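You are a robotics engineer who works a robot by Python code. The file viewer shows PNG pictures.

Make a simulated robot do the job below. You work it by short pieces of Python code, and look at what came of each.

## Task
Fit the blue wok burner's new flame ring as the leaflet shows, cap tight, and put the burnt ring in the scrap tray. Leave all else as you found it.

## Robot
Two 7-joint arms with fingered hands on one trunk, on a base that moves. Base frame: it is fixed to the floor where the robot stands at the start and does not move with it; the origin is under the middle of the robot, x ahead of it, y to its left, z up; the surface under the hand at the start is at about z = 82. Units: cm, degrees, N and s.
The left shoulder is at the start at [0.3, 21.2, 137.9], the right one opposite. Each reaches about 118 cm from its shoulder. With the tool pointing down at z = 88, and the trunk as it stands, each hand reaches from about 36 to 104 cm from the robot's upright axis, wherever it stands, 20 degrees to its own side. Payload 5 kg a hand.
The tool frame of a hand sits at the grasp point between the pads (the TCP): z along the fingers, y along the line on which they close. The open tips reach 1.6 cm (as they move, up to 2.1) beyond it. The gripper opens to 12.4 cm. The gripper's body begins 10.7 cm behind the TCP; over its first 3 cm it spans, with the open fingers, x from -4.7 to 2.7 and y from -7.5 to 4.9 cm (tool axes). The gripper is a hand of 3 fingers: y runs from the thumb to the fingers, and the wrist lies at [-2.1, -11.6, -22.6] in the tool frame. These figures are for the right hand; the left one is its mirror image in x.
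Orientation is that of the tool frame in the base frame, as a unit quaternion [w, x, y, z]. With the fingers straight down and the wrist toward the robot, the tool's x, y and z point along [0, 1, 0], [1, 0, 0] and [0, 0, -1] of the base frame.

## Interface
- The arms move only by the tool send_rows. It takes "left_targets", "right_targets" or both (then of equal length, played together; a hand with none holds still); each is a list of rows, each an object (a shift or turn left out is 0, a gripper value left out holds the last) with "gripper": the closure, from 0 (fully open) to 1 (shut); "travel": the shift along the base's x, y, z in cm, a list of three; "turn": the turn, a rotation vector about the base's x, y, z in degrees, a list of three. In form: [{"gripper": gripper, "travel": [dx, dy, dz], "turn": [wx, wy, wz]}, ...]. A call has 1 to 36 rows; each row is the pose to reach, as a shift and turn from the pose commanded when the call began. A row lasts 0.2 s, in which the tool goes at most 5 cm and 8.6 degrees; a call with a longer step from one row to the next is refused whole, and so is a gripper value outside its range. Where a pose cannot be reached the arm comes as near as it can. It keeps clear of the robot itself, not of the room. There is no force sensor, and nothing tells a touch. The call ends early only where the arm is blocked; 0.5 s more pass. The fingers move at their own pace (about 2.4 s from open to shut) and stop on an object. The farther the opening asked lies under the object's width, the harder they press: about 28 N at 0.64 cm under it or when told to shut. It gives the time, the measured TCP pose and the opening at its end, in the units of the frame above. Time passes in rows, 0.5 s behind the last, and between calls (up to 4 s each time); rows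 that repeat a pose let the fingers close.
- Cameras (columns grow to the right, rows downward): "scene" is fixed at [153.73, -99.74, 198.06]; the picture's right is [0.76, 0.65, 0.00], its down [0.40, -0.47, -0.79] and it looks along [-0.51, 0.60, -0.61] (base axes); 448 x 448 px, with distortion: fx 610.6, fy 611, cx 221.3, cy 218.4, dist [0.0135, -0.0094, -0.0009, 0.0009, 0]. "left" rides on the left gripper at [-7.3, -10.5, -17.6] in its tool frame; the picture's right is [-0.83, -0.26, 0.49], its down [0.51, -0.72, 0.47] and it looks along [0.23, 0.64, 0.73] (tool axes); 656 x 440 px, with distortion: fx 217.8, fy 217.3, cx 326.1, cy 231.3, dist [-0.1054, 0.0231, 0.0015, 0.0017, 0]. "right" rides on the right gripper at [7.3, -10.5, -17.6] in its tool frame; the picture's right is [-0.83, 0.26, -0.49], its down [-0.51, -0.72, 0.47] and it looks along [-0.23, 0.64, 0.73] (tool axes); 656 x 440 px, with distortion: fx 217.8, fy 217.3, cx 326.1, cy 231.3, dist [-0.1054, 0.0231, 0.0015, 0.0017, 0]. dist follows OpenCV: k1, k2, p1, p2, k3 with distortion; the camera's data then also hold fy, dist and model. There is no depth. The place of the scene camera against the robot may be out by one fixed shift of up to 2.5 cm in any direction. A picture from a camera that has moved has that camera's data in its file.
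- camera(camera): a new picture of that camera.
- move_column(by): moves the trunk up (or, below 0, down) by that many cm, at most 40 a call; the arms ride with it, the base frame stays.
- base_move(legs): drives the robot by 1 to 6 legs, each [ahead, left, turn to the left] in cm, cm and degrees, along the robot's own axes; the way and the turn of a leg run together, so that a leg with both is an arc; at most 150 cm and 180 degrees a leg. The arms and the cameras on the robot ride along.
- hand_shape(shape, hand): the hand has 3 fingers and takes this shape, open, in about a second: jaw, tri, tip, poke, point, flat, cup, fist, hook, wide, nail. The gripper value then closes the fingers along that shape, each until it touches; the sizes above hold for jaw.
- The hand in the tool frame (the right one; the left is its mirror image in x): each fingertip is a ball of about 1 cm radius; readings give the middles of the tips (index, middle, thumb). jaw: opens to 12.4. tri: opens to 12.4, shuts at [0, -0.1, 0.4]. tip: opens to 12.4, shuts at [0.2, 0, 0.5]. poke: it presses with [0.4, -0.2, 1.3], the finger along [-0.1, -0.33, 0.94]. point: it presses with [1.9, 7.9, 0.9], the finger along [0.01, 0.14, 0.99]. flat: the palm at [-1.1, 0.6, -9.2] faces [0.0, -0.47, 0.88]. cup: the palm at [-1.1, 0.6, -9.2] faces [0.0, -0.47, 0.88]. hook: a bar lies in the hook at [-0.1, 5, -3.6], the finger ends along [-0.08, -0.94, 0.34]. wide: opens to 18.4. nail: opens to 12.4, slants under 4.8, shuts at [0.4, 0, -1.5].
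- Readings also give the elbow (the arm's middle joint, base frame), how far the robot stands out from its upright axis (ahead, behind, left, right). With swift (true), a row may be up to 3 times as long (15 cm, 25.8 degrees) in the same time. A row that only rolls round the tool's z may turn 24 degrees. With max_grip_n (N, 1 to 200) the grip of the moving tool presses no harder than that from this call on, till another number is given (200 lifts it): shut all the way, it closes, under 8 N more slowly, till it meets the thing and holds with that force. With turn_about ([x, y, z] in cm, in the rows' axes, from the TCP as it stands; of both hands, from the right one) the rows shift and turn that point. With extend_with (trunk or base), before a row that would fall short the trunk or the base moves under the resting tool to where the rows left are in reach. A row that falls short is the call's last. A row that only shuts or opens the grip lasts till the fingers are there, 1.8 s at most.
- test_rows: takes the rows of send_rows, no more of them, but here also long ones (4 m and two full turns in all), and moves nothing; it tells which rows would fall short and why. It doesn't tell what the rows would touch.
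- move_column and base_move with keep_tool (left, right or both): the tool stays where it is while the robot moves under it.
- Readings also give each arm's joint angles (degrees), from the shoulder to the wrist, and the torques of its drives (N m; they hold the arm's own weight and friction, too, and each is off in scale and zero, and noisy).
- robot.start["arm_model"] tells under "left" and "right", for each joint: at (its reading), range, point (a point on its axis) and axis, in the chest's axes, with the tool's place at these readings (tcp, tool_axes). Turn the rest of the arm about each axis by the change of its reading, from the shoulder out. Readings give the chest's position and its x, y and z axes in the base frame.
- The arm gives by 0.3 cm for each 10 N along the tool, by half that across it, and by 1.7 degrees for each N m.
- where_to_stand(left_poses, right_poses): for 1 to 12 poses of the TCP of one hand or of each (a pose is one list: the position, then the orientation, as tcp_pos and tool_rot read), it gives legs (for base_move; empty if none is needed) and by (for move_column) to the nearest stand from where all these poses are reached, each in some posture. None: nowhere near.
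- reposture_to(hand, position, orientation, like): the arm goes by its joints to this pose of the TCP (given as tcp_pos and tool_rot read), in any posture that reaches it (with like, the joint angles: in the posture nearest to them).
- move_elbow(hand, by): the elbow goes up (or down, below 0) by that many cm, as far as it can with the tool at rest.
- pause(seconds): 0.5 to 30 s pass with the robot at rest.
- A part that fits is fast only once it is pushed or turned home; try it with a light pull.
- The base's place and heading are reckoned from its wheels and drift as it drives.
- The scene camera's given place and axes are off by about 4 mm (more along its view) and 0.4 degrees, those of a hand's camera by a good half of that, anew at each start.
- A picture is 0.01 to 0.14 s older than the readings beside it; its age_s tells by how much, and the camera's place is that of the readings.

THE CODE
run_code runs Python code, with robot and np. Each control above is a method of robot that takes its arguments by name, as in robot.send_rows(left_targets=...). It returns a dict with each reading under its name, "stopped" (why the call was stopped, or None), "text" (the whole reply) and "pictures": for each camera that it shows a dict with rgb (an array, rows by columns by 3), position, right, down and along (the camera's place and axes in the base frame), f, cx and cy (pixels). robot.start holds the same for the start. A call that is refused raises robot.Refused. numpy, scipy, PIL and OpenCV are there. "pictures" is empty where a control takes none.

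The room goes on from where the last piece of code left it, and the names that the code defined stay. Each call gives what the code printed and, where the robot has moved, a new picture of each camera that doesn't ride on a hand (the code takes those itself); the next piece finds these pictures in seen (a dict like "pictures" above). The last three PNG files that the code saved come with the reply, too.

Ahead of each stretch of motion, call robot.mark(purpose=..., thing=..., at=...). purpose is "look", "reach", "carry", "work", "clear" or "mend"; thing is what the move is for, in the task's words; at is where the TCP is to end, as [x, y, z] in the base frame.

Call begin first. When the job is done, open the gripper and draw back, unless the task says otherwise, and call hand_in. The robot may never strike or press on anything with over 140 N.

Request:
begin()

```text
The code runs in /workdir/runs/start0.
t: 0.0
left_tcp_pos: [77.86, 15.26, 103.43]
left_tool_rot: [0.0, 0.707, 0.707, 0.0]
left_opening: 12.36
left_shape: jaw
left_fingertips: [[-0.86, 7.13, 0.44], [1.63, 7.17, 0.52], [-0.07, -7.19, 0.22]]
left_joint angles: [47.4, 21.3, -28.1, 95.6, 20.5, -88.7, 28.2]
left_joint torques: [35.22, 6.62, 11.55, 18.45, -0.32, 1.4, -0.02]
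left_elbow: [32.36, 37.06, 105.73]
right_tcp_pos: [63.83, -31.37, 99.92]
right_tool_rot: [0.0, 0.707, 0.707, 0.0]
right_opening: 12.37
right_shape: jaw
right_fingertips: [[0.88, 7.16, 0.4], [-1.58, 7.15, 0.53], [-0.03, -7.24, 0.21]]
right_joint angles: [24.4, 30.7, -6.3, 114.9, 26.2, -89.7, 17.5]
right_joint torques: [25.95, 15.25, 7.22, 9.46, -0.19, 1.23, -0.25]
right_elbow: [16.06, -45.13, 99.51]
trunk travel left (down, up): [-56.3, 0.0]
robot x, y, heading: [0.17, -0.2, 0.1]
stands out: [87.4, 26.0, 46.0, 54.0]
chest position: [-1.64, 0.06, 138.07]
chest axes: [[0.9931, 0.0, -0.1172], [0.0, 1.0, 0.0], [0.1172, 0.0, 0.9931]]
at 0 s; pictures: scene
```

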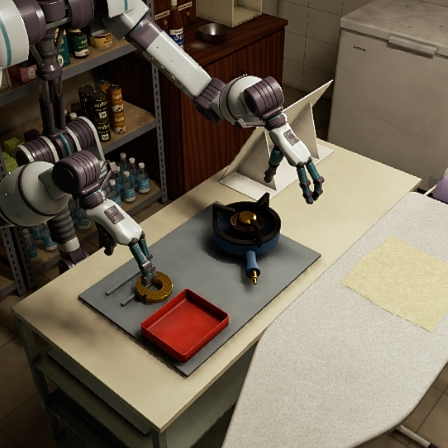

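```python
from PIL import Image
import cv2
print(robot.start.keys())
P={}
for c in ['scene','left','right']:
    r=robot.camera(camera=c)
    p=r['pictures'][c]; P[c]=p
    print(c,{k:v for k,v in p.items() if k!='rgb'})
    im=Image.fromarray(p['rgb'])
    im=im.resize((im.width*2,im.height*2),Image.LANCZOS)
    im.save(f'{c}0.png')
print(robot.start['arm_model'])
```

```text
dict_keys(['stopped', 'text', 't', 'left_tcp_pos', 'left_tool_rot', 'left_opening', 'left_shape', 'left_fingertips', 'left_joint angles', 'left_joint torques', 'left_elbow', 'right_tcp_pos', 'right_tool_rot', 'right_opening', 'right_shape', 'right_fingertips', 'right_joint angles', 'right_joint torques', 'right_elbow', 'trunk travel left (down, up)', 'robot x, y, heading', 'stands out', 'chest position', 'chest axes', 'pictures', 'arm_model'])
scene {'position': array([153.73, -99.74, 198.06]), 'right': array([0.7621, 0.6474, 0.    ]), 'down': array([ 0.398 , -0.4685, -0.7887]), 'along': array([-0.5106,  0.6011, -0.6148]), 'f': 610.6, 'cx': 221.3, 'cy': 218.4, 'fy': 611.0, 'dist': array([ 0.0135, -0.0094, -0.0009,  0.0009,  0.    ]), 'model': 'radial', 'age_s': 0.078}
left {'position': array([ 67.37,   7.82, 121.04]), 'right': array([-0.2609, -0.8314, -0.4907]), 'down': array([-0.7225,  0.5052, -0.472 ]), 'along': array([ 0.6403,  0.2315, -0.7324]), 'f': 217.8, 'cx': 326.1, 'cy': 231.3, 'fy': 217.3, 'dist': array([-0.1054,  0.0231,  0.0015,  0.0017,  0.    ]), 'model': 'radial', 'age_s': 0.093}
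right {'position': array([ 53.44, -24.1 , 117.39]), 'right': array([ 0.2604, -0.8296,  0.4939]), 'down': array([-0.7215, -0.5071, -0.4714]), 'along': array([ 0.6416, -0.2336, -0.7307]), 'f': 217.8, 'cx': 326.1, 'cy': 231.3, 'fy': 217.3, 'dist': array([-0.1054,  0.0231,  0.0015,  0.0017,  0.    ]), 'model': 'radial', 'age_s': 0.084}
{'left': {'at': [47.42, 21.32, -28.08, 95.58, 20.53, -88.67, 28.16], 'range': [[-66.0, 170.0], [-23.0, 147.0], [-147.0, 147.0], [2.0, 144.0], [-164.0, 164.0], [-115.0, 115.0], [-172.0, 172.0]], 'point': [[2.0, 12.79, 0.0], [2.0, 21.17, 0.0], [11.84, 26.39, -9.05], [37.41, 36.99, -28.24], [49.34, 31.47, -21.93], [68.94, 17.31, -4.13], [72.75, 17.3, -8.11]], 'axis': [[0.0, -1.0, 0.0], [0.6766, 0.0, 0.7363], [-0.6859, -0.3636, 0.6303], [-0.0823, -0.8219, -0.5637], [-0.6529, 0.4718, -0.5926], [-0.3411, -0.8817, -0.3261], [-0.6913, 0.0002, 0.7225]], 'slides': [False, False, False, False, False, False, False], 'tcp': [83.09, 15.17, -25.17], 'tool_axes': [[0.0001, 1.0, -0.0002], [0.9931, -0.0001, 0.1173], [0.1173, -0.0002, -0.9931]]}, 'right': {'at': [24.44, 30.67, -6.32, 114.87, 26.24, -89.75, 17.5], 'range': [[-66.0, 170.0], [-23.0, 147.0], [-147.0, 147.0], [2.0, 144.0], [-164.0, 164.0], [-115.0, 115.0], [-172.0, 172.0]], 'point': [[2.0, -12.8, 0.0], [2.0, -21.17, 0.0], [7.11, -28.49, -11.24], [22.35, -45.23, -36.17], [34.7, -42.51, -28.91], [55.49, -33.48, -9.21], [59.29, -33.48, -13.18]], 'axis': [[0.0, -1.0, 0.0], [-0.9104, 0.0, -0.4137], [0.3558, -0.51, -0.7831], [-0.1094, -0.8549, 0.5071], [0.6924, 0.3005, 0.656], [0.2172, -0.9538, 0.2077], [0.6912, 0.0, -0.7227]], 'slides': [False, False, False, False, False, False, False], 'tcp': [69.63, -31.35, -30.25], 'tool_axes': [[0.0002, 1.0, 0.0002], [0.9931, -0.0002, 0.117], [0.117, 0.0002, -0.9931]]}}
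at 0 s; pictures: scene0.png, left0.png, right0.png
```

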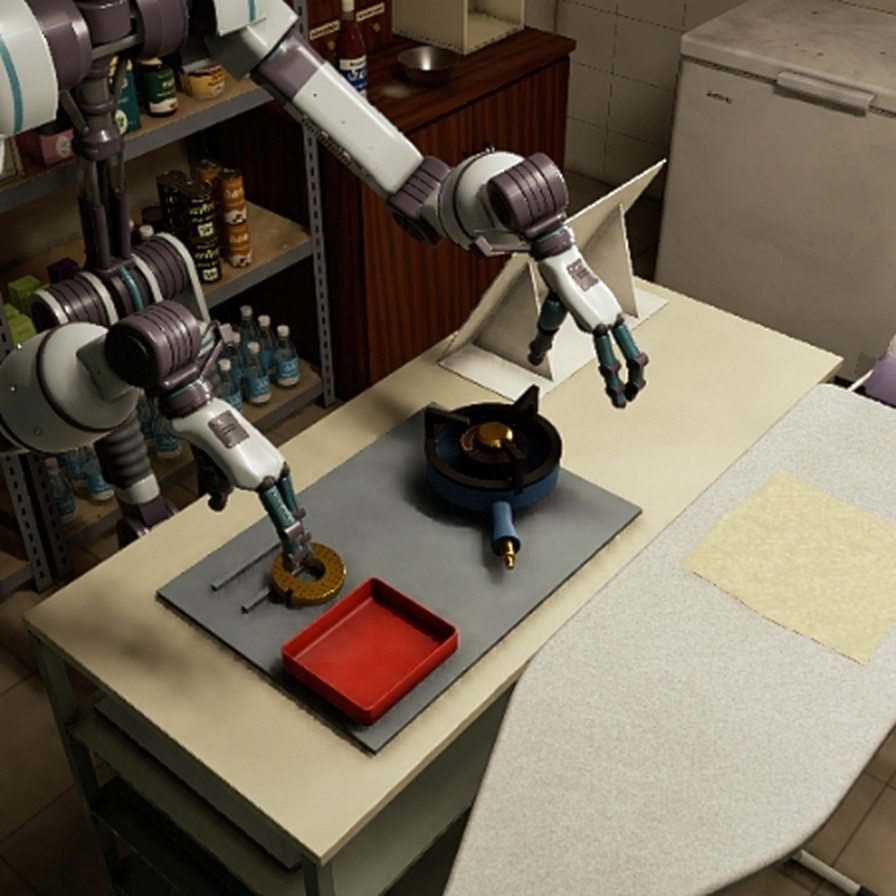

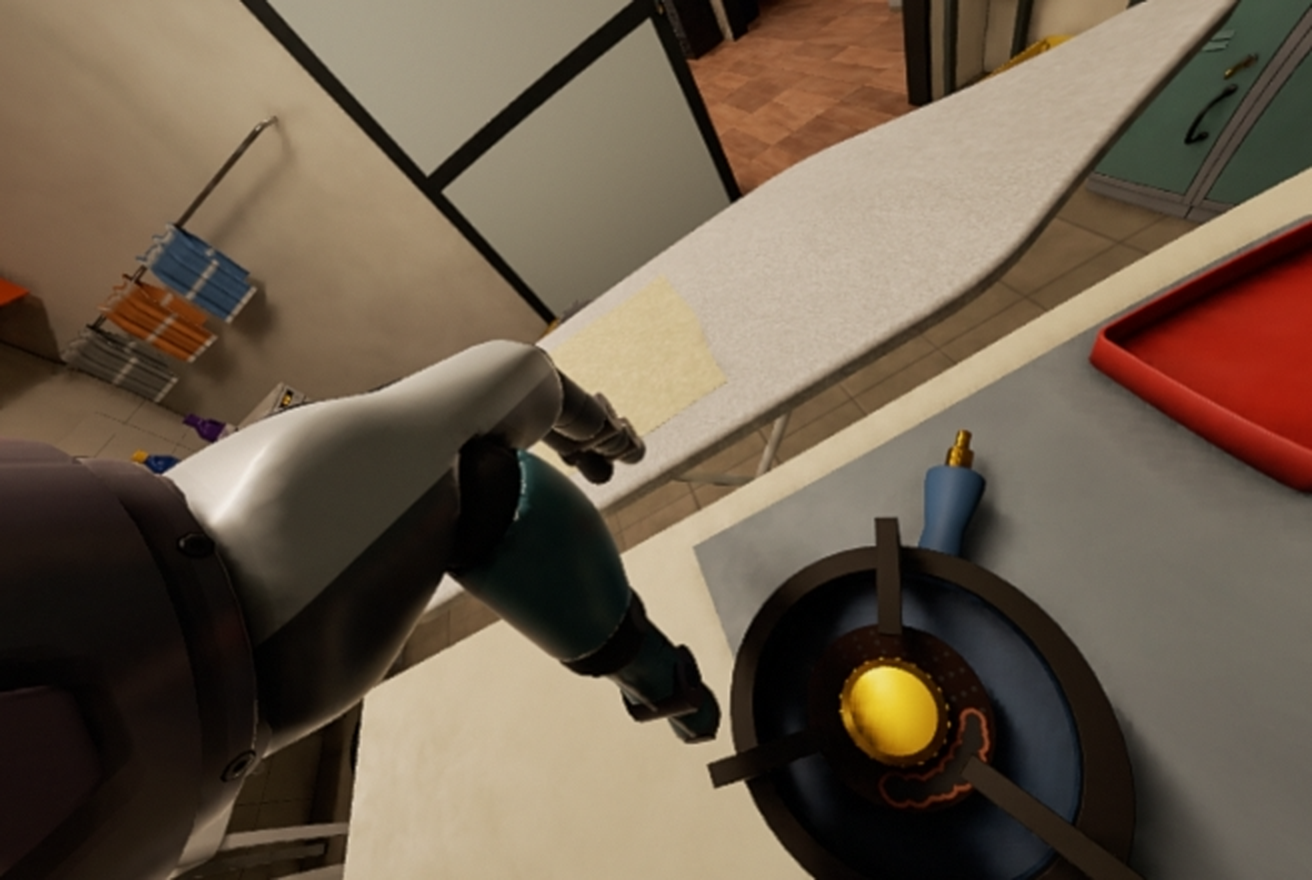

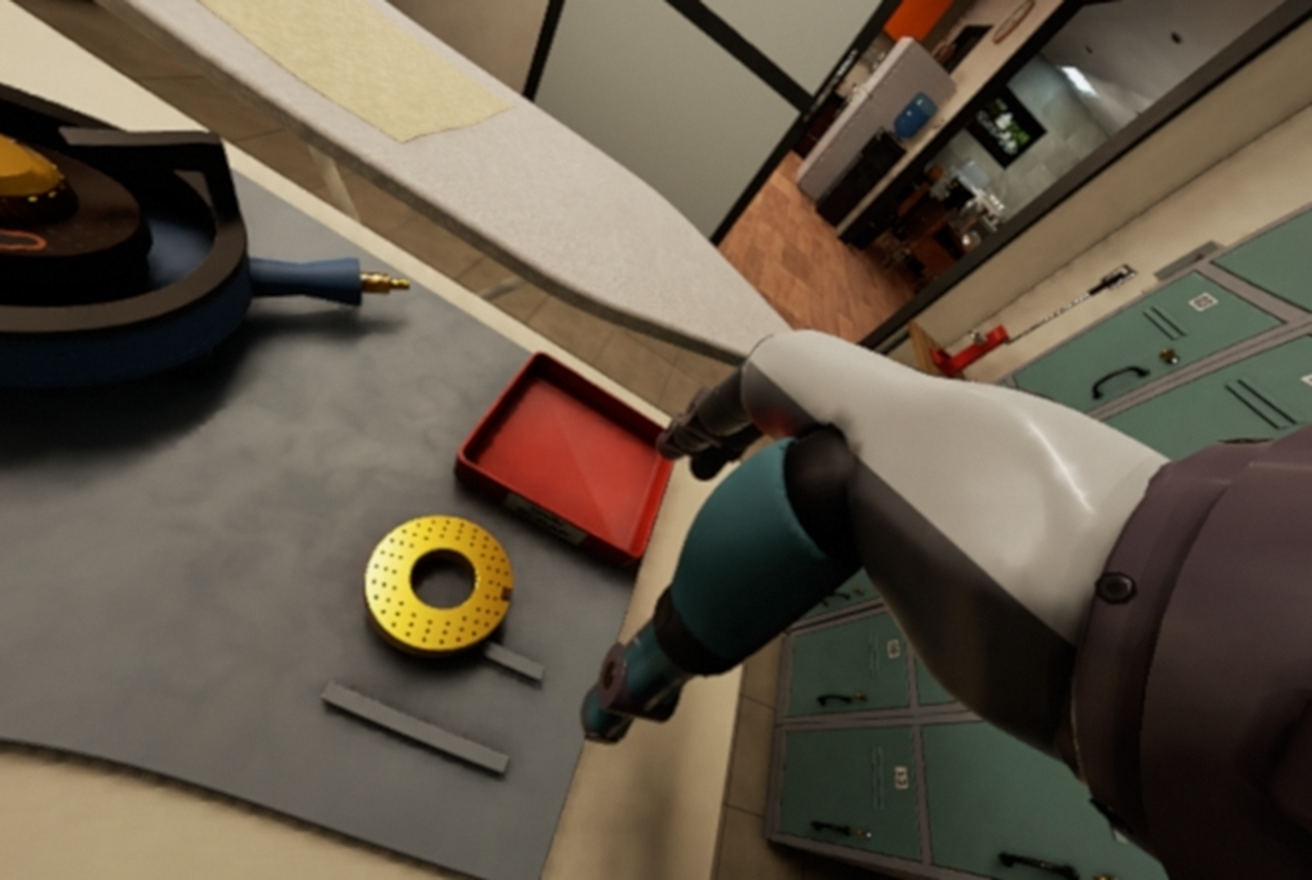

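```python
from scipy.spatial.transform import Rotation as Rot
np.set_printoptions(precision=2,suppress=True)
def K(p): return np.array([[p['f'],0,p['cx']],[0,p['fy'],p['cy']],[0,0,1.]])
def Rm(p):
    R=np.array([p['right'],p['down'],p['along']]).T
    u,s,vt=np.linalg.svd(R); return u@vt
def ray(p,u,v):
    x=cv2.undistortPointsIter(np.array([[[u,v]]],float),K(p),np.array(p['dist']),None,None,(3,100,1e-9))[0,0]
    d=Rm(p)@np.array([x[0],x[1],1.]); return d/np.linalg.norm(d)
def onz(p,u,v,z):
    d=ray(p,u,v); return p['position']+d*(z-p['position'][2])/d[2]
def proj(p,X):
    X=np.atleast_2d(np.array(X,float)); Y=(X-p['position'])@Rm(p)
    return cv2.projectPoints(Y,np.zeros(3),np.zeros(3),K(p),np.array(p['dist']))[0][:,0]
def tri(obs):
    A=np.zeros((3,3));b=np.zeros(3)
    for p,u,v in obs:
        d=ray(p,u,v);M=np.eye(3)-np.outer(d,d);A+=M;b+=M@p['position']
    X=np.linalg.solve(A,b)
    return X,[np.round(proj(p,X)[0]-[u,v],1) for p,u,v in obs]
def crop(p,box,s,name,gamma=1):
    a=p['rgb']
    if gamma!=1: a=(255*(a/255.)**gamma).astype(np.uint8)
    im=Image.fromarray(a).crop(box); im=im.resize((im.width*s,im.height*s),Image.BICUBIC); im.save(name)
S=P['scene'];L=P['left'];Rr=P['right']
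for n,(u,v) in dict(l1=(440,363),l2=(520,402),l3=(667,302),mat1=(158,596),mat2=(374,753),mat3=(641,511),mat4=(432,402),t1=(24,612),t2=(320,857),t3=(843,358)).items():
    print(n,onz(S,u/2,v/2,82))
print('nozzle',tri([(S,511/2,567/2),(L,964/2,431/2),(Rr,409/2,285/2)]))
print('cap',tri([(S,494/2,433/2),(L,893/2,710/2)]))
print('mat3',tri([(S,641/2,511/2),(L,694/2,546/2)]))
print('ring',tri([(S,309/2,570/2),(Rr,440/2,582/2)]))
print('tray',tri([(S,373/2,579/2),(Rr,458/2,460/2)]))
crop(S,(190,170,300,300),8,'a.png',0.7)
crop(L,(330,230,600,440),4,'b.png',0.6)
crop(S,(200,60,360,220),6,'c.png')
```

```text
l1 [43.99 28.77 82.  ]
l2 [60.92 28.69 82.  ]
l3 [62.58 69.88 82.  ]
mat1 [ 50.8  -36.79  82.  ]
mat2 [ 89.88 -36.88  82.  ]
mat3 [90.2  18.97 82.  ]
mat4 [50.16 19.56 82.  ]
t1 [ 39.77 -49.97  82.  ]
t2 [ 94.73 -50.6   82.  ]
t3 [94.7 73.7 82. ]
nozzle (array([84.57, -5.84, 85.69]), [array([-3.5, -0.1]), array([-6.7, -0.2]), array([1.3, 0.1])])
cap (array([69.27,  9.56, 91.16]), [array([-3.3,  0.1]), array([-8.6, -4.5])])
mat3 (array([89.55, 19.58, 80.97]), [array([-1.1,  0.6]), array([-1.7, -0.4])])
ring (array([ 63.26, -22.11,  83.33]), [array([-3. ,  1.1]), array([-2.8, -5.2])])
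tray (array([ 72.01, -18.44,  84.44]), [array([-1.9,  1.2]), array([-1.8, -3.1])])
at 0 s; pictures: a.png, b.png, c.png
```

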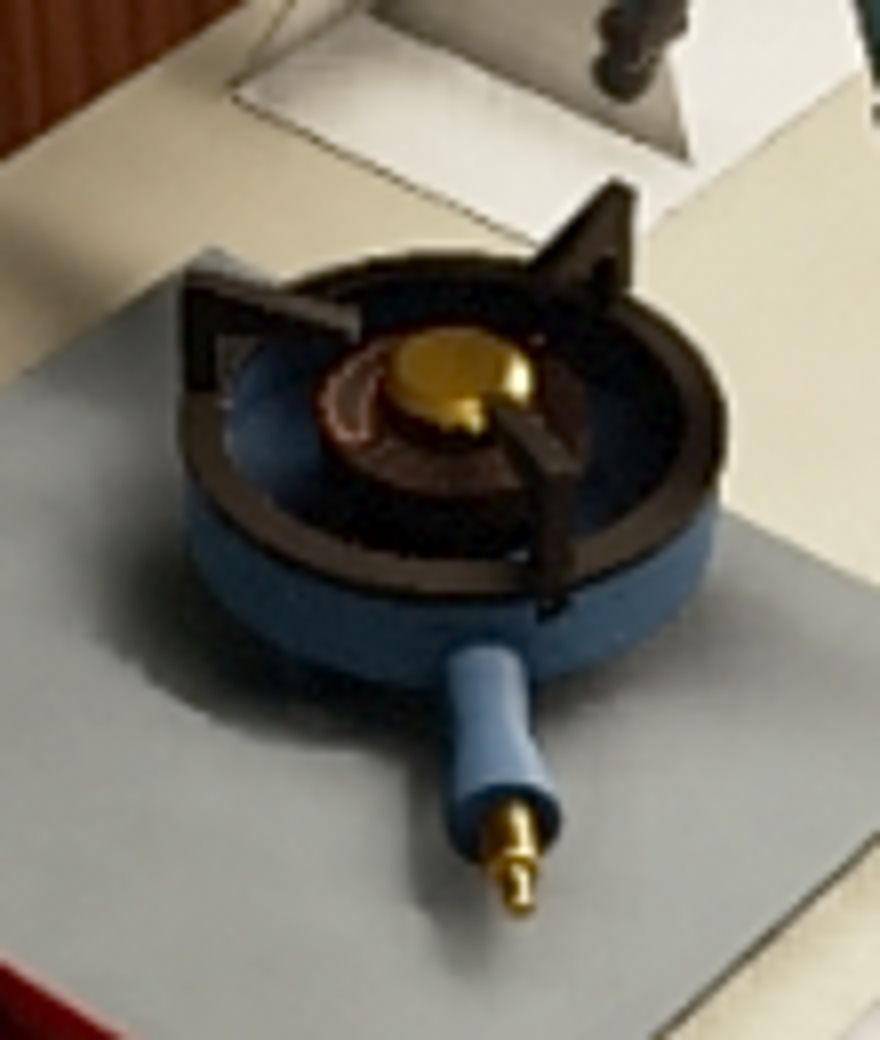

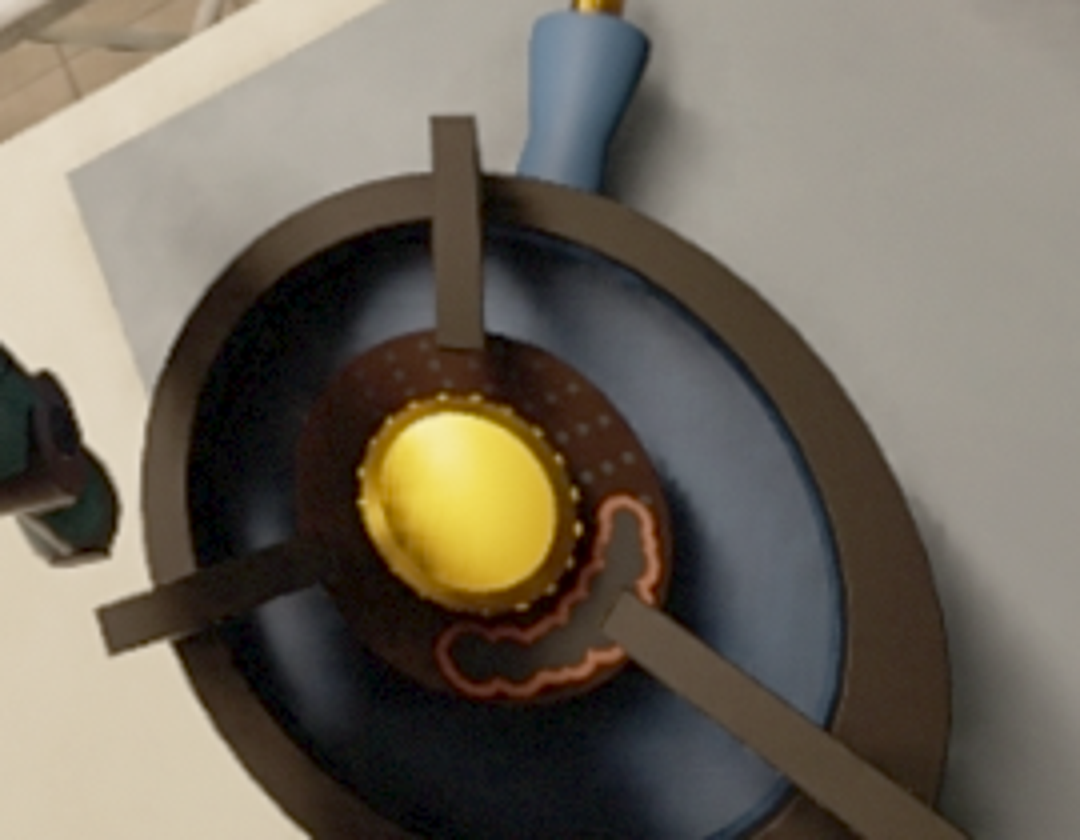

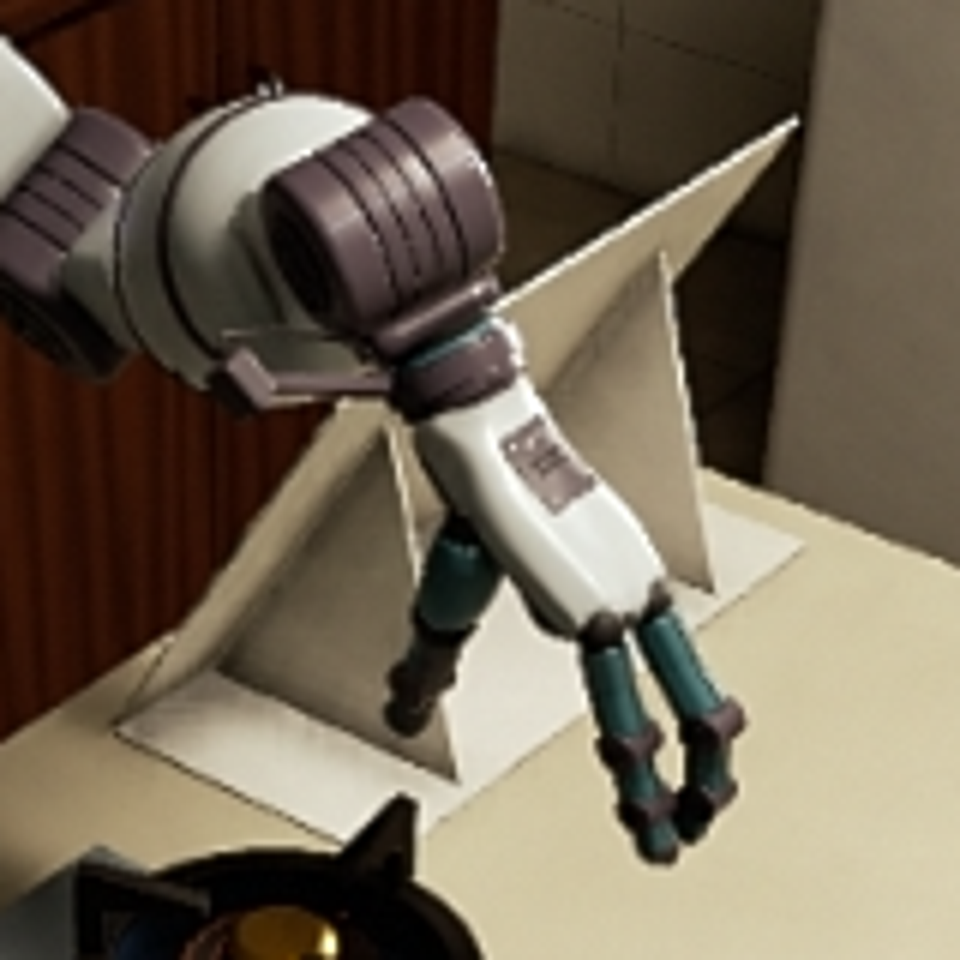

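```python
def ony(p,u,v,y):
    d=ray(p,u,v); return p['position']+d*(y-p['position'][1])/d[1]
print(ony(S,332.5,80,70),ony(S,257.5,126.7,28.7))
def q2R(q): return Rot.from_quat([q[1],q[2],q[3],q[0]])
def R2q(R):
    x,y,z,w=R.as_quat(); return [w,x,y,z]
R0=q2R([0,.70710678,.70710678,0])
def Rz(a): return Rot.from_euler('z',a,degrees=True)
def Ry(a): return Rot.from_euler('y',a,degrees=True)
def Rx(a): return Rot.from_euler('x',a,degrees=True)
CT={}
for h in ['left','right']:
    p=P[h]; R=q2R(robot.start[h+'_tool_rot']); t=np.array(robot.start[h+'_tcp_pos'])
    CT[h]=(R.inv().apply(p['position']-t), R.inv().as_matrix()@Rm(p))
print(CT)
def vcam(h,t,R):
    p=dict(P[h]); p['position']=np.array(t)+R.apply(CT[h][0]); M=R.as_matrix()@CT[h][1]
    p['right'],p['down'],p['along']=M.T; return p
leaf=np.array([[44,29,82],[44,70,82],[60,70,108],[60,29,108.]])
for t,R in [([38,56,102],Rz(25)*R0),([38,56,102],Rz(35)*R0),([38,60,100],Rz(35)*Ry(-10)*R0),([38,50,102],Rz(45)*R0)]:
    v=vcam('left',t,R); print(v['position'],proj(v,leaf).tolist())
```

```text
[ 58.62  70.   108.21] [ 58.69  28.7  108.2 ]
{'left': (array([ -7.44, -10.49, -17.61]), array([[-0.83,  0.51,  0.23],
       [-0.26, -0.72,  0.64],
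       [ 0.49,  0.47,  0.73]])), 'right': (array([  7.27, -10.39, -17.47]), array([[-0.83, -0.51, -0.23],
       [ 0.26, -0.72,  0.64],
       [-0.49,  0.47,  0.73]]))}
[ 31.64  44.82 119.61] [[578.3323626193808, 266.2922583181355], [317.25038037803813, 282.7630288101882], [247.88463939892762, 137.83846813686375], [666.8871163429526, -89.62214430013006]]
[ 33.67  43.89 119.61] [[604.6523133310841, 303.52916577930216], [323.6882896844257, 271.8491782707519], [269.2604907323513, 120.12310267419534], [1243.6380570812125, -412.80948624222157]]
[ 31.3   46.23 115.52] [[858.828506494392, 362.31866569322074], [344.15225824697075, 287.5655967681601], [295.2421394807376, 121.65544140891404], [5366.451114748269, -3398.9264640564656]]
[ 35.84  37.32 119.61] [[549.1399898340801, 325.930399219831], [310.9409426382907, 255.79050553465805], [268.8794518043694, 111.5572573057843], [909.5006652642593, -143.3940681201081]]
at 0 s; pictures: none, as the robot has not moved
```

```python
from PIL import ImageDraw
mask=np.zeros((440,656),np.uint8)
poly=np.array([(0,440),(170,470),(300,405),(400,380),(490,338),(555,350),(645,440),(640,480),(600,510),(640,600),(722,700),(715,745),(660,740),(560,665),(450,580),(350,710),(260,760),(190,880),(0,880)])/2
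cv2.fillPoly(mask,[poly.astype(np.int32)],1)
free=(1-mask).astype(np.uint8); free[0]=0;free[-1]=0;free[:,0]=0;free[:,-1]=0
dt=cv2.distanceTransform(free,cv2.DIST_L2,3)
g=np.array([[44+14.6*b,29+41*a,82+26.2*b] for a in np.linspace(0.02,.98,7) for b in np.linspace(0.03,.97,5)])
nrm=np.array([-26.2,0,14.6]);nrm/=np.linalg.norm(nrm)
handpts=np.array([[0,9,1.5],[0,-8,1.5],[3,9,0],[-3,9,0],[0,7,-6]])
rng=np.random.default_rng(0);res=[]
for i in range(40000):
    t=np.array([rng.uniform(28,48),rng.uniform(35,68),rng.uniform(96,120)])
    yaw,pit,rol=rng.uniform(0,55),rng.uniform(-35,10),rng.uniform(-15,15)
    R=Rz(yaw)*Ry(pit)*Rx(rol)*R0
    hp=t+R.apply(handpts)
    if ((hp-[44,0,82])@nrm).min()<7: continue
    v=vcam('left',t,R)
    Y=(g-v['position'])@Rm(v)
    if (np.hypot(Y[:,0],Y[:,1])/np.maximum(Y[:,2],1e-3)).max()>1.7: continue
    uv=proj(v,g)
    if uv.min()<0 or uv[:,0].max()>655 or uv[:,1].max()>439: continue
    m=dt[uv[:,1].astype(int),uv[:,0].astype(int)].min()
    if m<4: continue
    G=uv.reshape(7,5,2); a=np.linalg.norm(np.diff(G,axis=0),axis=2).min()/6.56; b=np.linalg.norm(np.diff(G,axis=1),axis=2).min()/7.05
    res.append((min(a,b),t,yaw,pit,rol,v['position']))
res.sort(key=lambda r:-r[0])
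for r in res[:12]: print(np.round(r[0],2),r[1],np.round(r[2:5]),r[5])
```

```text
5.66 [36.61 67.26 99.7 ] [ 12. -18. -11.] [ 21.85  60.27 114.15]
5.52 [ 38.34  67.56 103.59] [ 10. -20.  -8.] [ 23.36  59.89 117.46]
5.42 [ 34.33  65.52 100.4 ] [ 16. -23. -11.] [ 19.12  57.04 113.52]
5.4 [ 36.33  67.52 105.33] [  9. -24.  -8.] [ 20.32  59.98 118.06]
5.34 [ 39.94  66.75 114.53] [  4. -32. -12.] [ 21.33  61.83 124.77]
5.23 [31.81 67.85 97.34] [  7. -22.  -5.] [ 15.98  60.1  110.18]
5.17 [ 38.    66.82 113.92] [  2. -28.  -1.] [ 20.76  59.06 124.79]
5.17 [31.88 65.78 99.62] [ 15. -23. -10.] [ 16.69  57.19 112.7 ]
5.1 [ 34.34  67.26 106.41] [  9. -22.  -1.] [ 19.39  57.58 118.99]
5.1 [ 32.73  66.79 103.98] [ 17. -23. -14.] [ 17.29  58.87 117.18]
5.06 [ 33.3   64.31 103.81] [ 10. -20.   2.] [ 19.01  53.72 116.42]
5.04 [ 32.98  64.16 103.96] [ 18. -24. -10.] [ 18.04  54.85 116.84]
at 0 s; pictures: none, as the robot has not moved
```

```python
from scipy.spatial.transform import Slerp
CUR={h:(np.array(robot.start[h+'_tcp_pos']),R0) for h in ['left','right']}
LAST=robot.start
def mkrows(h,poses,grips=None):
    t0,Rc=CUR[h]; rows=[]
    for i,(t,R) in enumerate(poses):
        d={'travel':[float(x) for x in np.array(t)-t0],'turn':[float(x) for x in (R*Rc.inv()).as_rotvec(degrees=True)]}
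        if grips is not None and grips[i] is not None: d['gripper']=float(grips[i])
        rows.append(d)
    return rows
def bez(pts,s):
    pts=[np.array(p,float) for p in pts]
    while len(pts)>1: pts=[a*(1-s)+b*s for a,b in zip(pts[:-1],pts[1:])]
    return pts[0]
def curve(pts,Ra,Rb,step=4.2,astep=7.5,rwin=(0,1),nmin=2,ease=True):
    ss=np.linspace(0,1,400); X=np.array([bez(pts,s) for s in ss])
    dl=np.r_[0,np.cumsum(np.linalg.norm(np.diff(X,axis=0),axis=1))]
    fr=dl/dl[-1] if dl[-1]>1e-6 else ss
    rv=(Rb*Ra.inv()).as_rotvec(); ang=np.degrees(np.linalg.norm(rv))
    w=np.clip((fr-rwin[0])/(rwin[1]-rwin[0]),0,1)
    cost=np.r_[0,np.cumsum(np.maximum(np.diff(dl)/step,np.diff(w)*ang/astep))]+ss*1e-9
    T=cost[-1]
    n=max(nmin,int(np.ceil(T+(1.0 if ease else 0))))
    wt=np.ones(n)
    if ease and n>2: wt[0]=.55;wt[-1]=.45
    c=np.cumsum(wt)/wt.sum()*T
    out=[]
    for ci in c:
        s=np.interp(ci,cost,ss); out.append((bez(pts,s),Rot.from_rotvec(rv*np.interp(ci,cost,w))*Ra))
    return out
def show(r,hs=('left','right')):
    print('t',r['t'],'stopped',r['stopped'])
    for h in hs: print(h,r[h+'_tcp_pos'],r[h+'_tool_rot'],'open',r[h+'_opening'],'J',r[h+'_joint angles'],'elb',r[h+'_elbow'],'tq',r[h+'_joint torques'])
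def go(h,poses,grips=None,quiet=False,**kw):
    global LAST
    for i in range(0,len(poses),36):
        ps=poses[i:i+36]; gs=None if grips is None else grips[i:i+36]
        r=robot.send_rows(**{h+'_targets':mkrows(h,ps,gs)},**kw); LAST=r
        err=np.linalg.norm(np.array(r[h+'_tcp_pos'])-ps[-1][0]); ae=np.degrees((q2R(r[h+'_tool_rot'])*ps[-1][1].inv()).magnitude())
        CUR[h]=(np.array(ps[-1][0],float),ps[-1][1])
        if not quiet: show(r,[h]); print('err',round(err,2),round(ae,2))
        if r['stopped']:
            print(r['text']); CUR[h]=(np.array(r[h+'_tcp_pos']),q2R(r[h+'_tool_rot'])); break
    return r
def test(h,poses):
    r=robot.test_rows(**{h+'_targets':mkrows(h,poses)}); print(r['text']); return r
def snap(c,name=None,s=2,gamma=1):
    p=robot.camera(camera=c)['pictures'][c]
    if name: crop(p,(0,0,p['rgb'].shape[1],p['rgb'].shape[0]),s,name,gamma)
    return p
print('cab',onz(S,288,22,90),onz(S,170,197,0),onz(S,165,203,0))
Rl=Rz(8)*Ry(-24)*Rx(-8)*R0
path=curve([CUR['left'][0],[45,12,120],[36,30,120],[37,64,108]],R0,Rl)
print(len(path)); test('left',path)
print(proj(vcam('left',[37,64,108],Rl),leaf))
```

```text
cab [-12.07 145.66  90.  ] [-44.81  90.21   0.  ] [-43.01  84.44   0.  ]
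21
left hand would fall short: row 9, 10, 11, 12, 13, 14, 15, 16, 17, 18, 19, 20, 21 (row 9: joint 4 at its end (1 is at the shoulder); short by 3.8 cm and 1.0 degrees; another posture of the arm reaches the last pose; with extend_with the robot looks for a place from which the rows are in reach)
left fingertips at the last pose, as now bent (base frame): [[43.7, 63.9, 110.6], [43.5, 66.3, 110.2], [30.6, 63.0, 104.9]]
[[603.83 286.83]
 [358.56 355.11]
 [301.78 207.32]
 [519.38 111.97]]
at 0 s; pictures: scene
```

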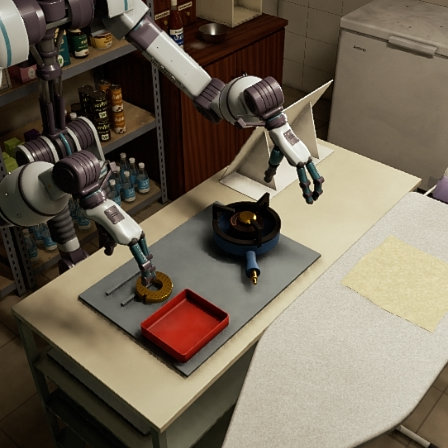

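```python
path=curve([CUR['left'][0],[76,25,128],[40,66,130],[37,65,108]],R0,Rl)
print(len(path)); test('left',path)
for t,R in path:
    hp=t+R.apply([[0,9,1.5],[0,-8.3,1.5]]); print(t,hp[0],hp[1])
```

```text
20
every row is in reach
left fingertips at the last pose, as now bent (base frame): [[43.7, 64.9, 110.6], [43.5, 67.3, 110.2], [30.6, 64.0, 104.9]]
[ 77.61  16.19 105.51] [ 86.63  16.21 104.12] [ 69.33  16.15 103.91]
[ 76.75  18.25 109.02] [ 85.8   18.32 107.84] [ 68.51  18.16 107.24]
[ 75.42  20.71 112.12] [ 84.49  20.82 111.13] [ 67.22  20.56 110.14]
[ 73.73  23.44 114.77] [ 82.82  23.6  113.99] [ 65.58  23.24 112.61]
[ 71.76  26.36 117.  ] [ 80.86  26.57 116.42] [ 63.66  26.1  114.66]
[ 69.58  29.4  118.85] [ 78.7   29.66 118.47] [ 61.54  29.08 116.33]
[ 67.25  32.52 120.34] [ 76.37  32.82 120.17] [ 59.27  32.13 117.65]
[ 64.8   35.68 121.52] [ 73.92  36.03 121.55] [ 56.88  35.23 118.65]
[ 62.25  38.86 122.39] [ 71.36  39.27 122.62] [ 54.4   38.36 119.34]
[ 59.63  42.05 122.96] [ 68.73  42.52 123.4 ] [ 51.85  41.48 119.74]
[ 56.95  45.23 123.24] [ 66.03  45.75 123.88] [ 49.25  44.6  119.85]
[ 54.22  48.38 123.21] [ 63.28  48.96 124.05] [ 46.6   47.69 119.65]
[ 51.46  51.49 122.85] [ 60.5   52.12 123.89] [ 43.93  50.73 119.13]
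[ 48.69  54.52 122.11] [ 57.71  55.21 123.35] [ 41.25  53.7  118.23]
[ 45.95  57.43 120.94] [ 54.92  58.18 122.38] [ 38.6   56.54 116.89]
[ 43.28  60.13 119.22] [ 52.22  60.94 120.86] [ 36.03  59.18 115.02]
[ 40.8   62.47 116.84] [ 49.69  63.34 118.67] [ 33.65  61.45 112.48]
[ 38.72  64.19 113.68] [ 47.57  65.12 115.7 ] [ 31.68  63.11 109.16]
[ 37.34  64.98 109.84] [ 46.14  65.98 112.06] [ 30.41  63.84 105.18]
[ 37.  65. 108.] [ 45.77  66.02 110.3 ] [ 30.12  63.82 103.27]
at 0 s; pictures: scene
```

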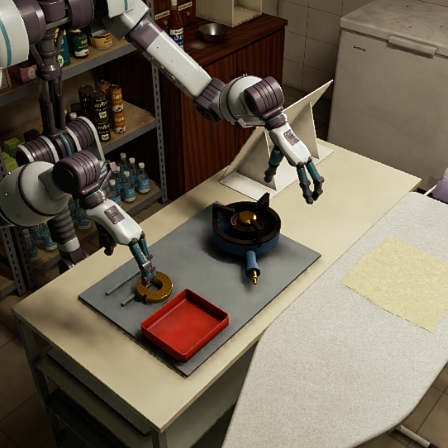

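```python
robot.mark(purpose='look',thing='leaflet',at=[37,65,108])
go('left',path)
L1=snap('left','l.png',2)
def rectify(p,o,ex,ey,w,h,s,name,gamma=1,interp=cv2.INTER_CUBIC):
    xs,ys=np.meshgrid(np.arange(int(w*s))/s,np.arange(int(h*s))/s)
    X=np.array(o,float)+xs[...,None]*np.array(ex,float)+ys[...,None]*np.array(ey,float)
    Y=(X.reshape(-1,3)-p['position'])@Rm(p)
    x=Y[:,0]/Y[:,2];y=Y[:,1]/Y[:,2];k1,k2,p1,p2,k3=p['dist'];r2=x*x+y*y;f=1+k1*r2+k2*r2*r2
    u=p['f']*(x*f+2*p1*x*y+p2*(r2+2*x*x))+p['cx'];v=p['fy']*(y*f+p1*(r2+2*y*y)+2*p2*x*y)+p['cy']
    u[Y[:,2]<=0]=-10
    a=p['rgb']
    if gamma!=1: a=(255*(a/255.)**gamma).astype(np.uint8)
    im=cv2.remap(a,u.reshape(xs.shape).astype(np.float32),v.reshape(xs.shape).astype(np.float32),interp)
    if name: Image.fromarray(im).save(name)
    return im
dn=np.array([-14.6,0,-26.2]);dn/=np.linalg.norm(dn)
rectify(L1,np.array([58.6,73,108.2])-3*dn,[0,-1,0],dn,47,36,28,'leaf.png');
```

```text
t 4.4 stopped None
left [36.72, 65.13, 107.92] [0.189, 0.65, 0.727, 0.113] open 12.37 J [-3.6, 21.9, 64.2, 121.4, 65.4, -83.0, -22.7] elb [-6.0, 41.96, 95.13] tq [1.4, 37.89, 5.82, 17.79, 1.34, 1.53, 0.01]
err 0.32 0.25
at 4 s; pictures: scene, l.png, leaf.png
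```

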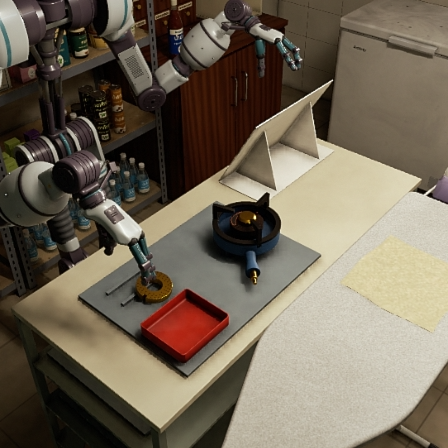

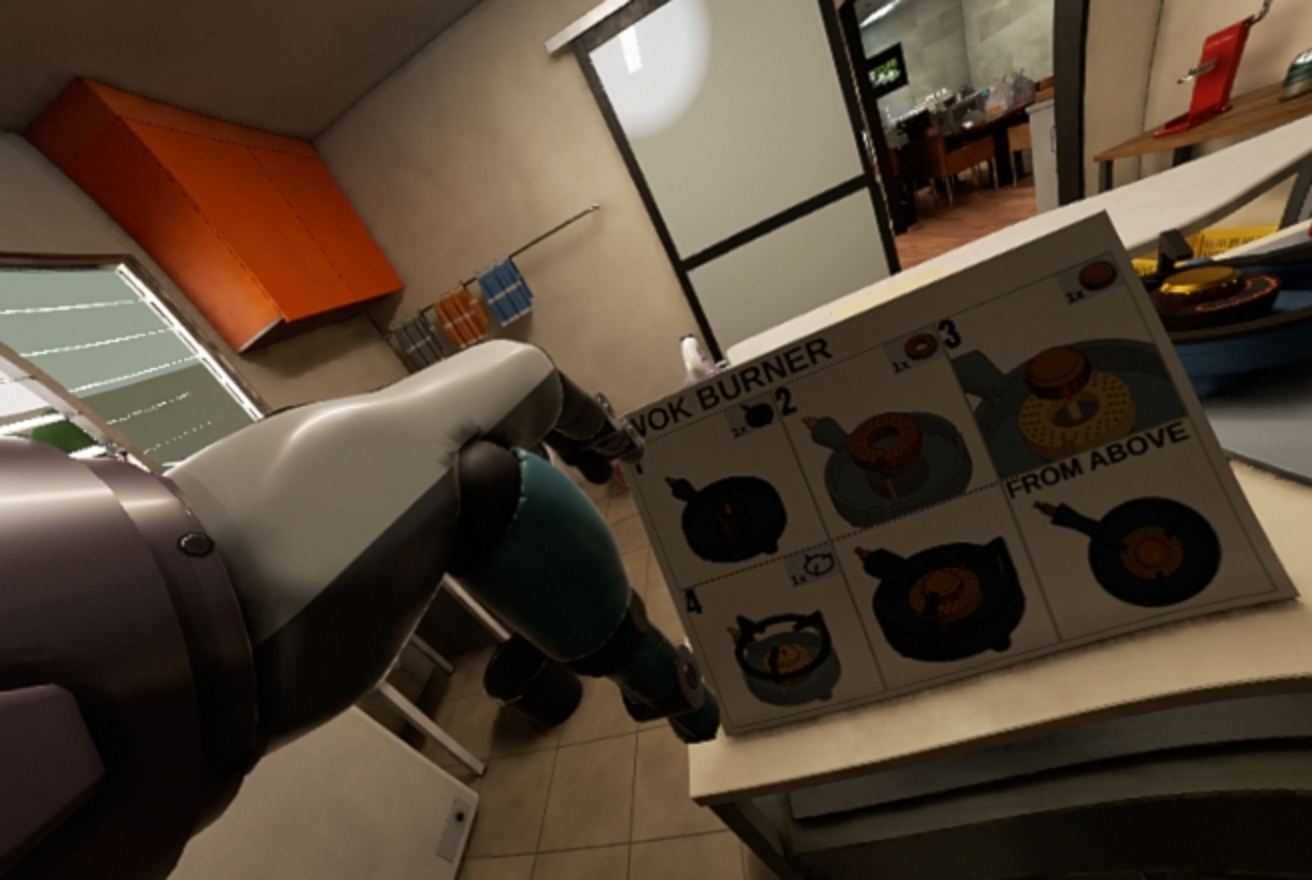

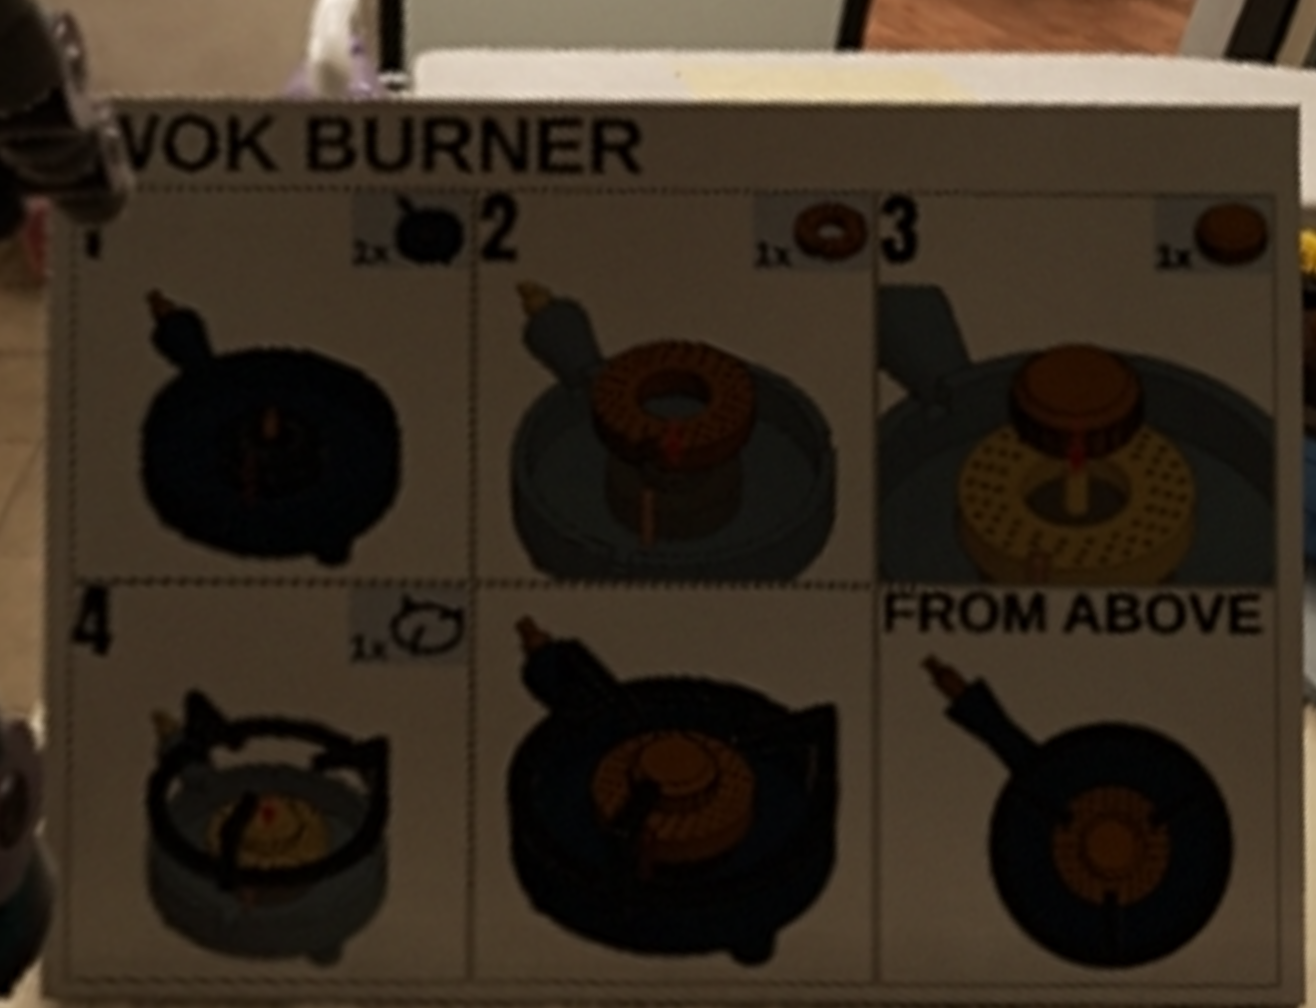

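```python
def avg(c,n=8):
    ps=[robot.camera(camera=c)['pictures'][c] for i in range(n)]
    p=dict(ps[-1]); p['f32']=np.mean([q['rgb'].astype(np.float32) for q in ps],0); p['rgb']=p['f32'].round().astype(np.uint8)
    p['sd']=float(np.mean(np.std([q['rgb'].astype(np.float32) for q in ps],0))); return p
L1=avg('left',12); print(L1['sd'],L1['position'])
def bright(p,top=90,g=0.65):
    q=dict(p); q['rgb']=(255*np.clip(p['f32']/top,0,1)**g).astype(np.uint8); return q
B=bright(L1)
o=np.array([58.6,73,108.2])-3*dn
rectify(B,o+np.array([0,-2,0])+6*dn,[0,-1,0],dn,30,15.5,48,'a.png',interp=cv2.INTER_LANCZOS4)
rectify(B,o+np.array([0,-2,0])+20.5*dn,[0,-1,0],dn,30,15.5,48,'b.png',interp=cv2.INTER_LANCZOS4)
rectify(B,o+np.array([0,-31,0])+6*dn,[0,-1,0],dn,16,30,44,'c.png',interp=cv2.INTER_LANCZOS4);
```

```text
2.874662399291992 [ 20.58  58.02 120.47]
at 4 s; pictures: a.png, b.png, c.png
```

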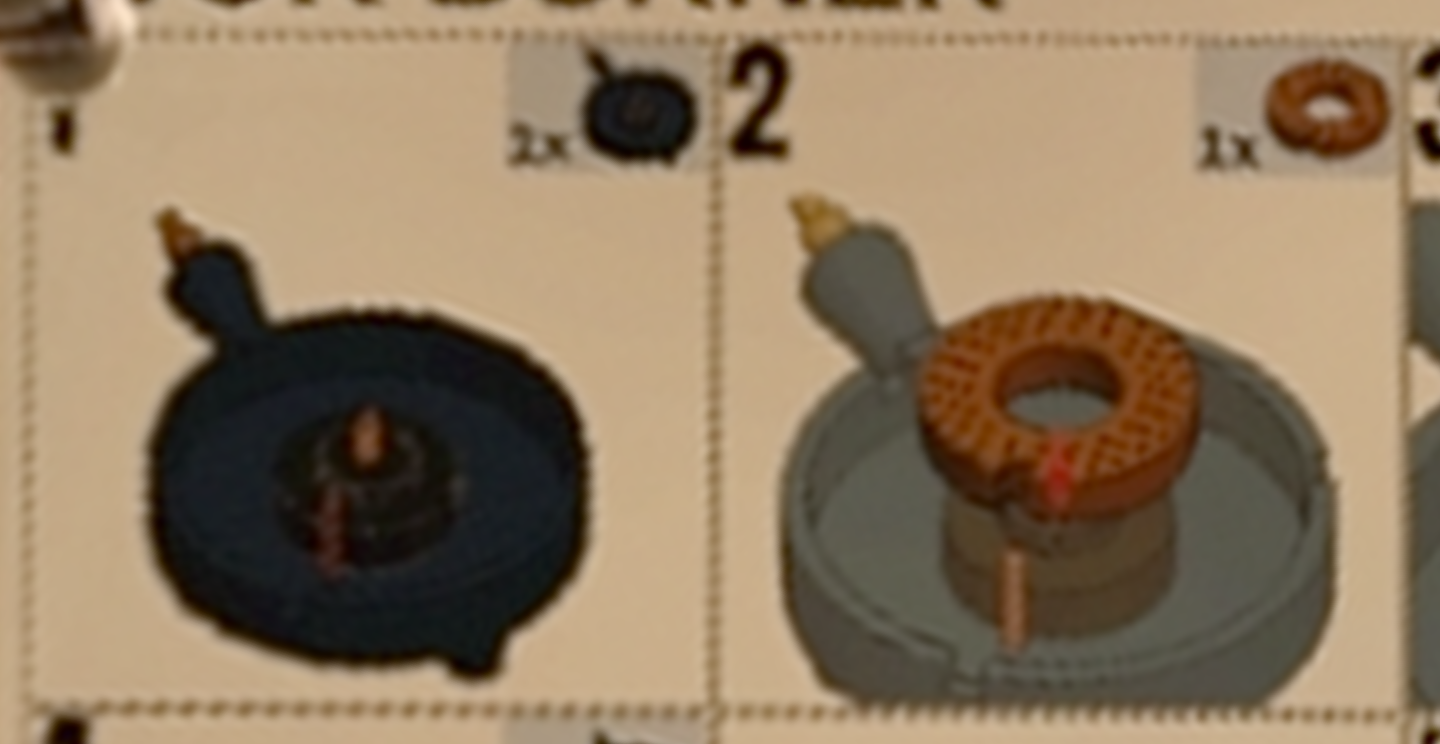

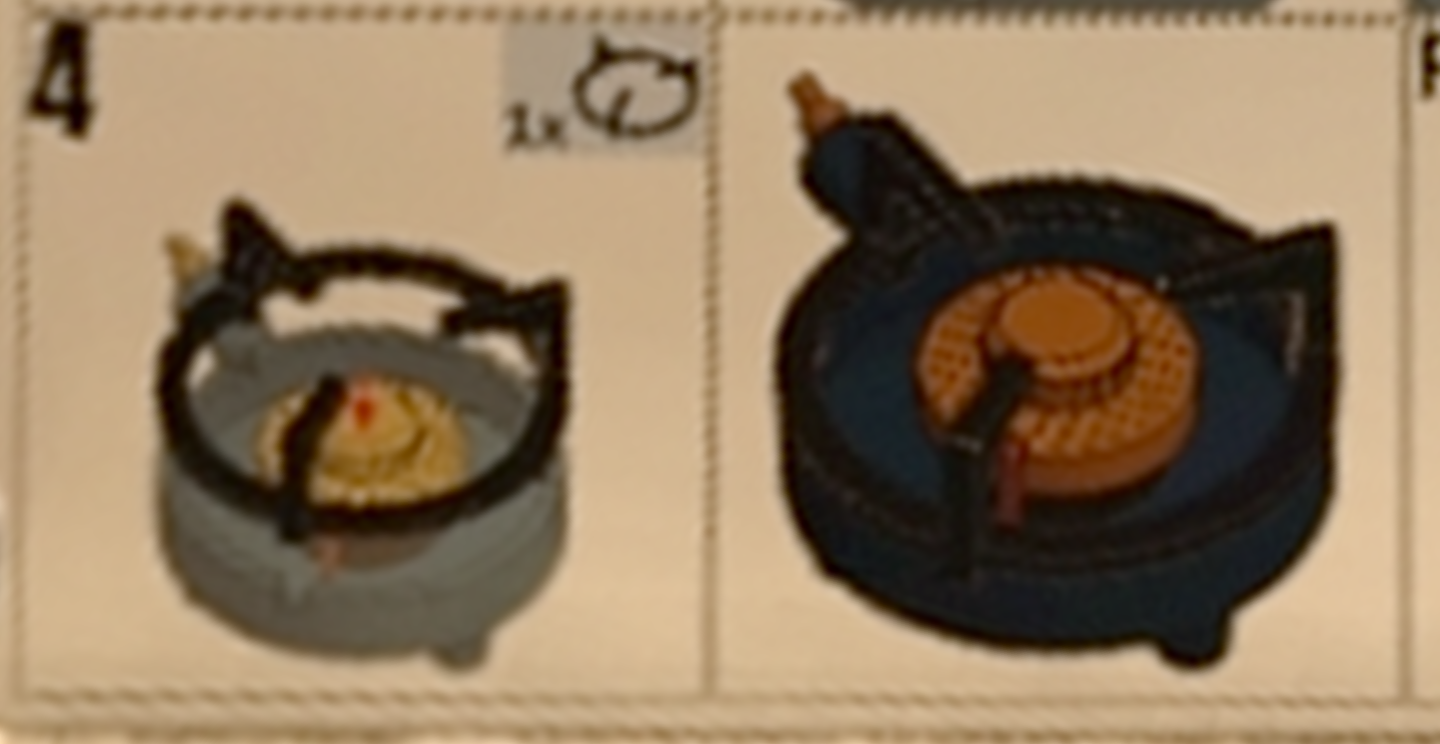

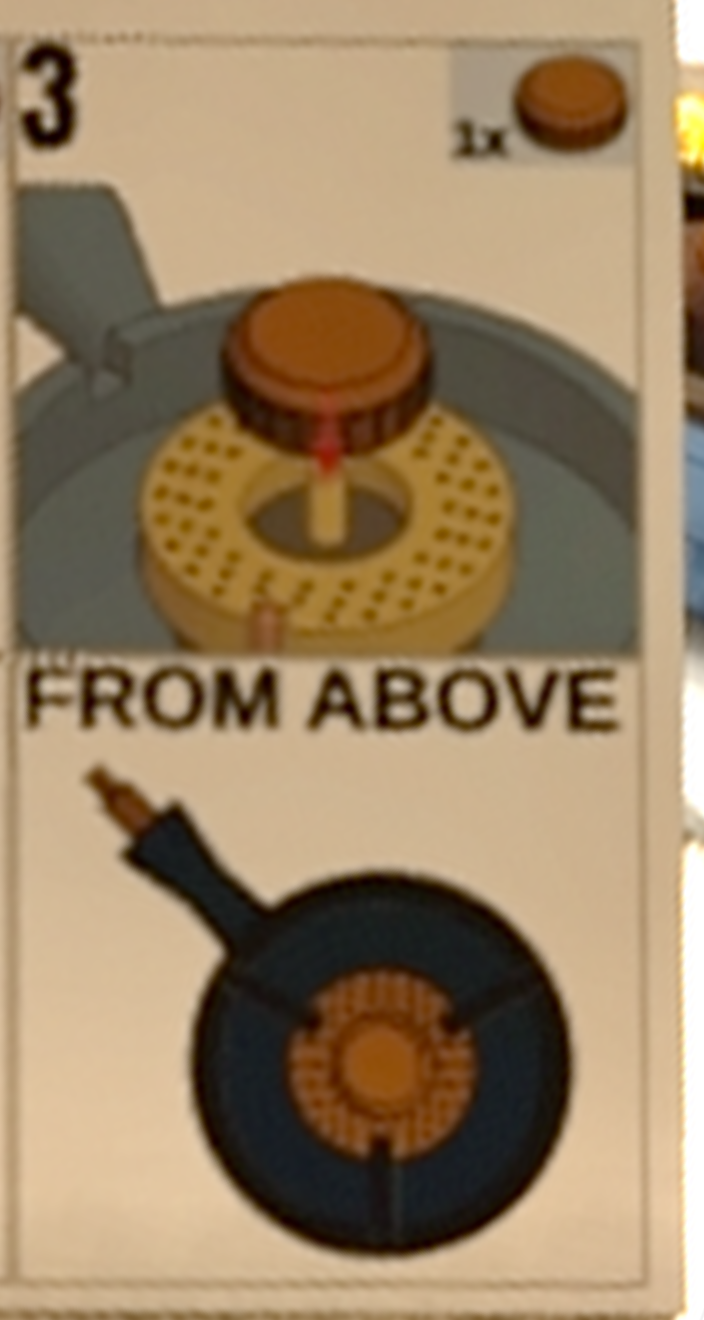

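```python
S1=avg('scene',12); R1=avg('right',12)
def cropg(p,box,s,name,gamma=1,pts=None,lines=None,grid=10):
    a=p.get('f32',p['rgb'].astype(np.float32))
    a=(255*np.clip(a/255.,0,1)**gamma).astype(np.uint8)
    im=Image.fromarray(a).crop(box); im=im.resize((im.width*s,im.height*s),Image.BICUBIC)
    d=ImageDraw.Draw(im)
    f=lambda u,v:((u-box[0]+.5)*s,(v-box[1]+.5)*s)
    if grid:
        for u in range((box[0]//grid+1)*grid,box[2],grid):
            x,_=f(u,0); d.line([(x,0),(x,8)],fill=(0,255,0)); d.text((x-8,9),str(u),fill=(0,255,0))
        for v in range((box[1]//grid+1)*grid,box[3],grid):
            _,y=f(0,v); d.line([(0,y),(8,y)],fill=(0,255,0)); d.text((10,y-5),str(v),fill=(0,255,0))
    if pts is not None:
        for u,v in proj(p,pts):
            x,y=f(u,v); d.ellipse([x-1.5,y-1.5,x+1.5,y+1.5],fill=(0,255,255))
    if lines is not None:
        for ln in lines: d.line([f(u,v) for u,v in proj(p,ln)],fill=(0,255,255))
    if name: im.save(name)
    return im
cropg(S1,(200,185,290,295),10,'a.png',0.55)
cropg(R1,(0,20,220,220),6,'b.png',0.55)
cropg(L1,(555,100,656,220),10,'c.png',0.55);
```

```text
at 4 s; pictures: a.png, b.png, c.png
```

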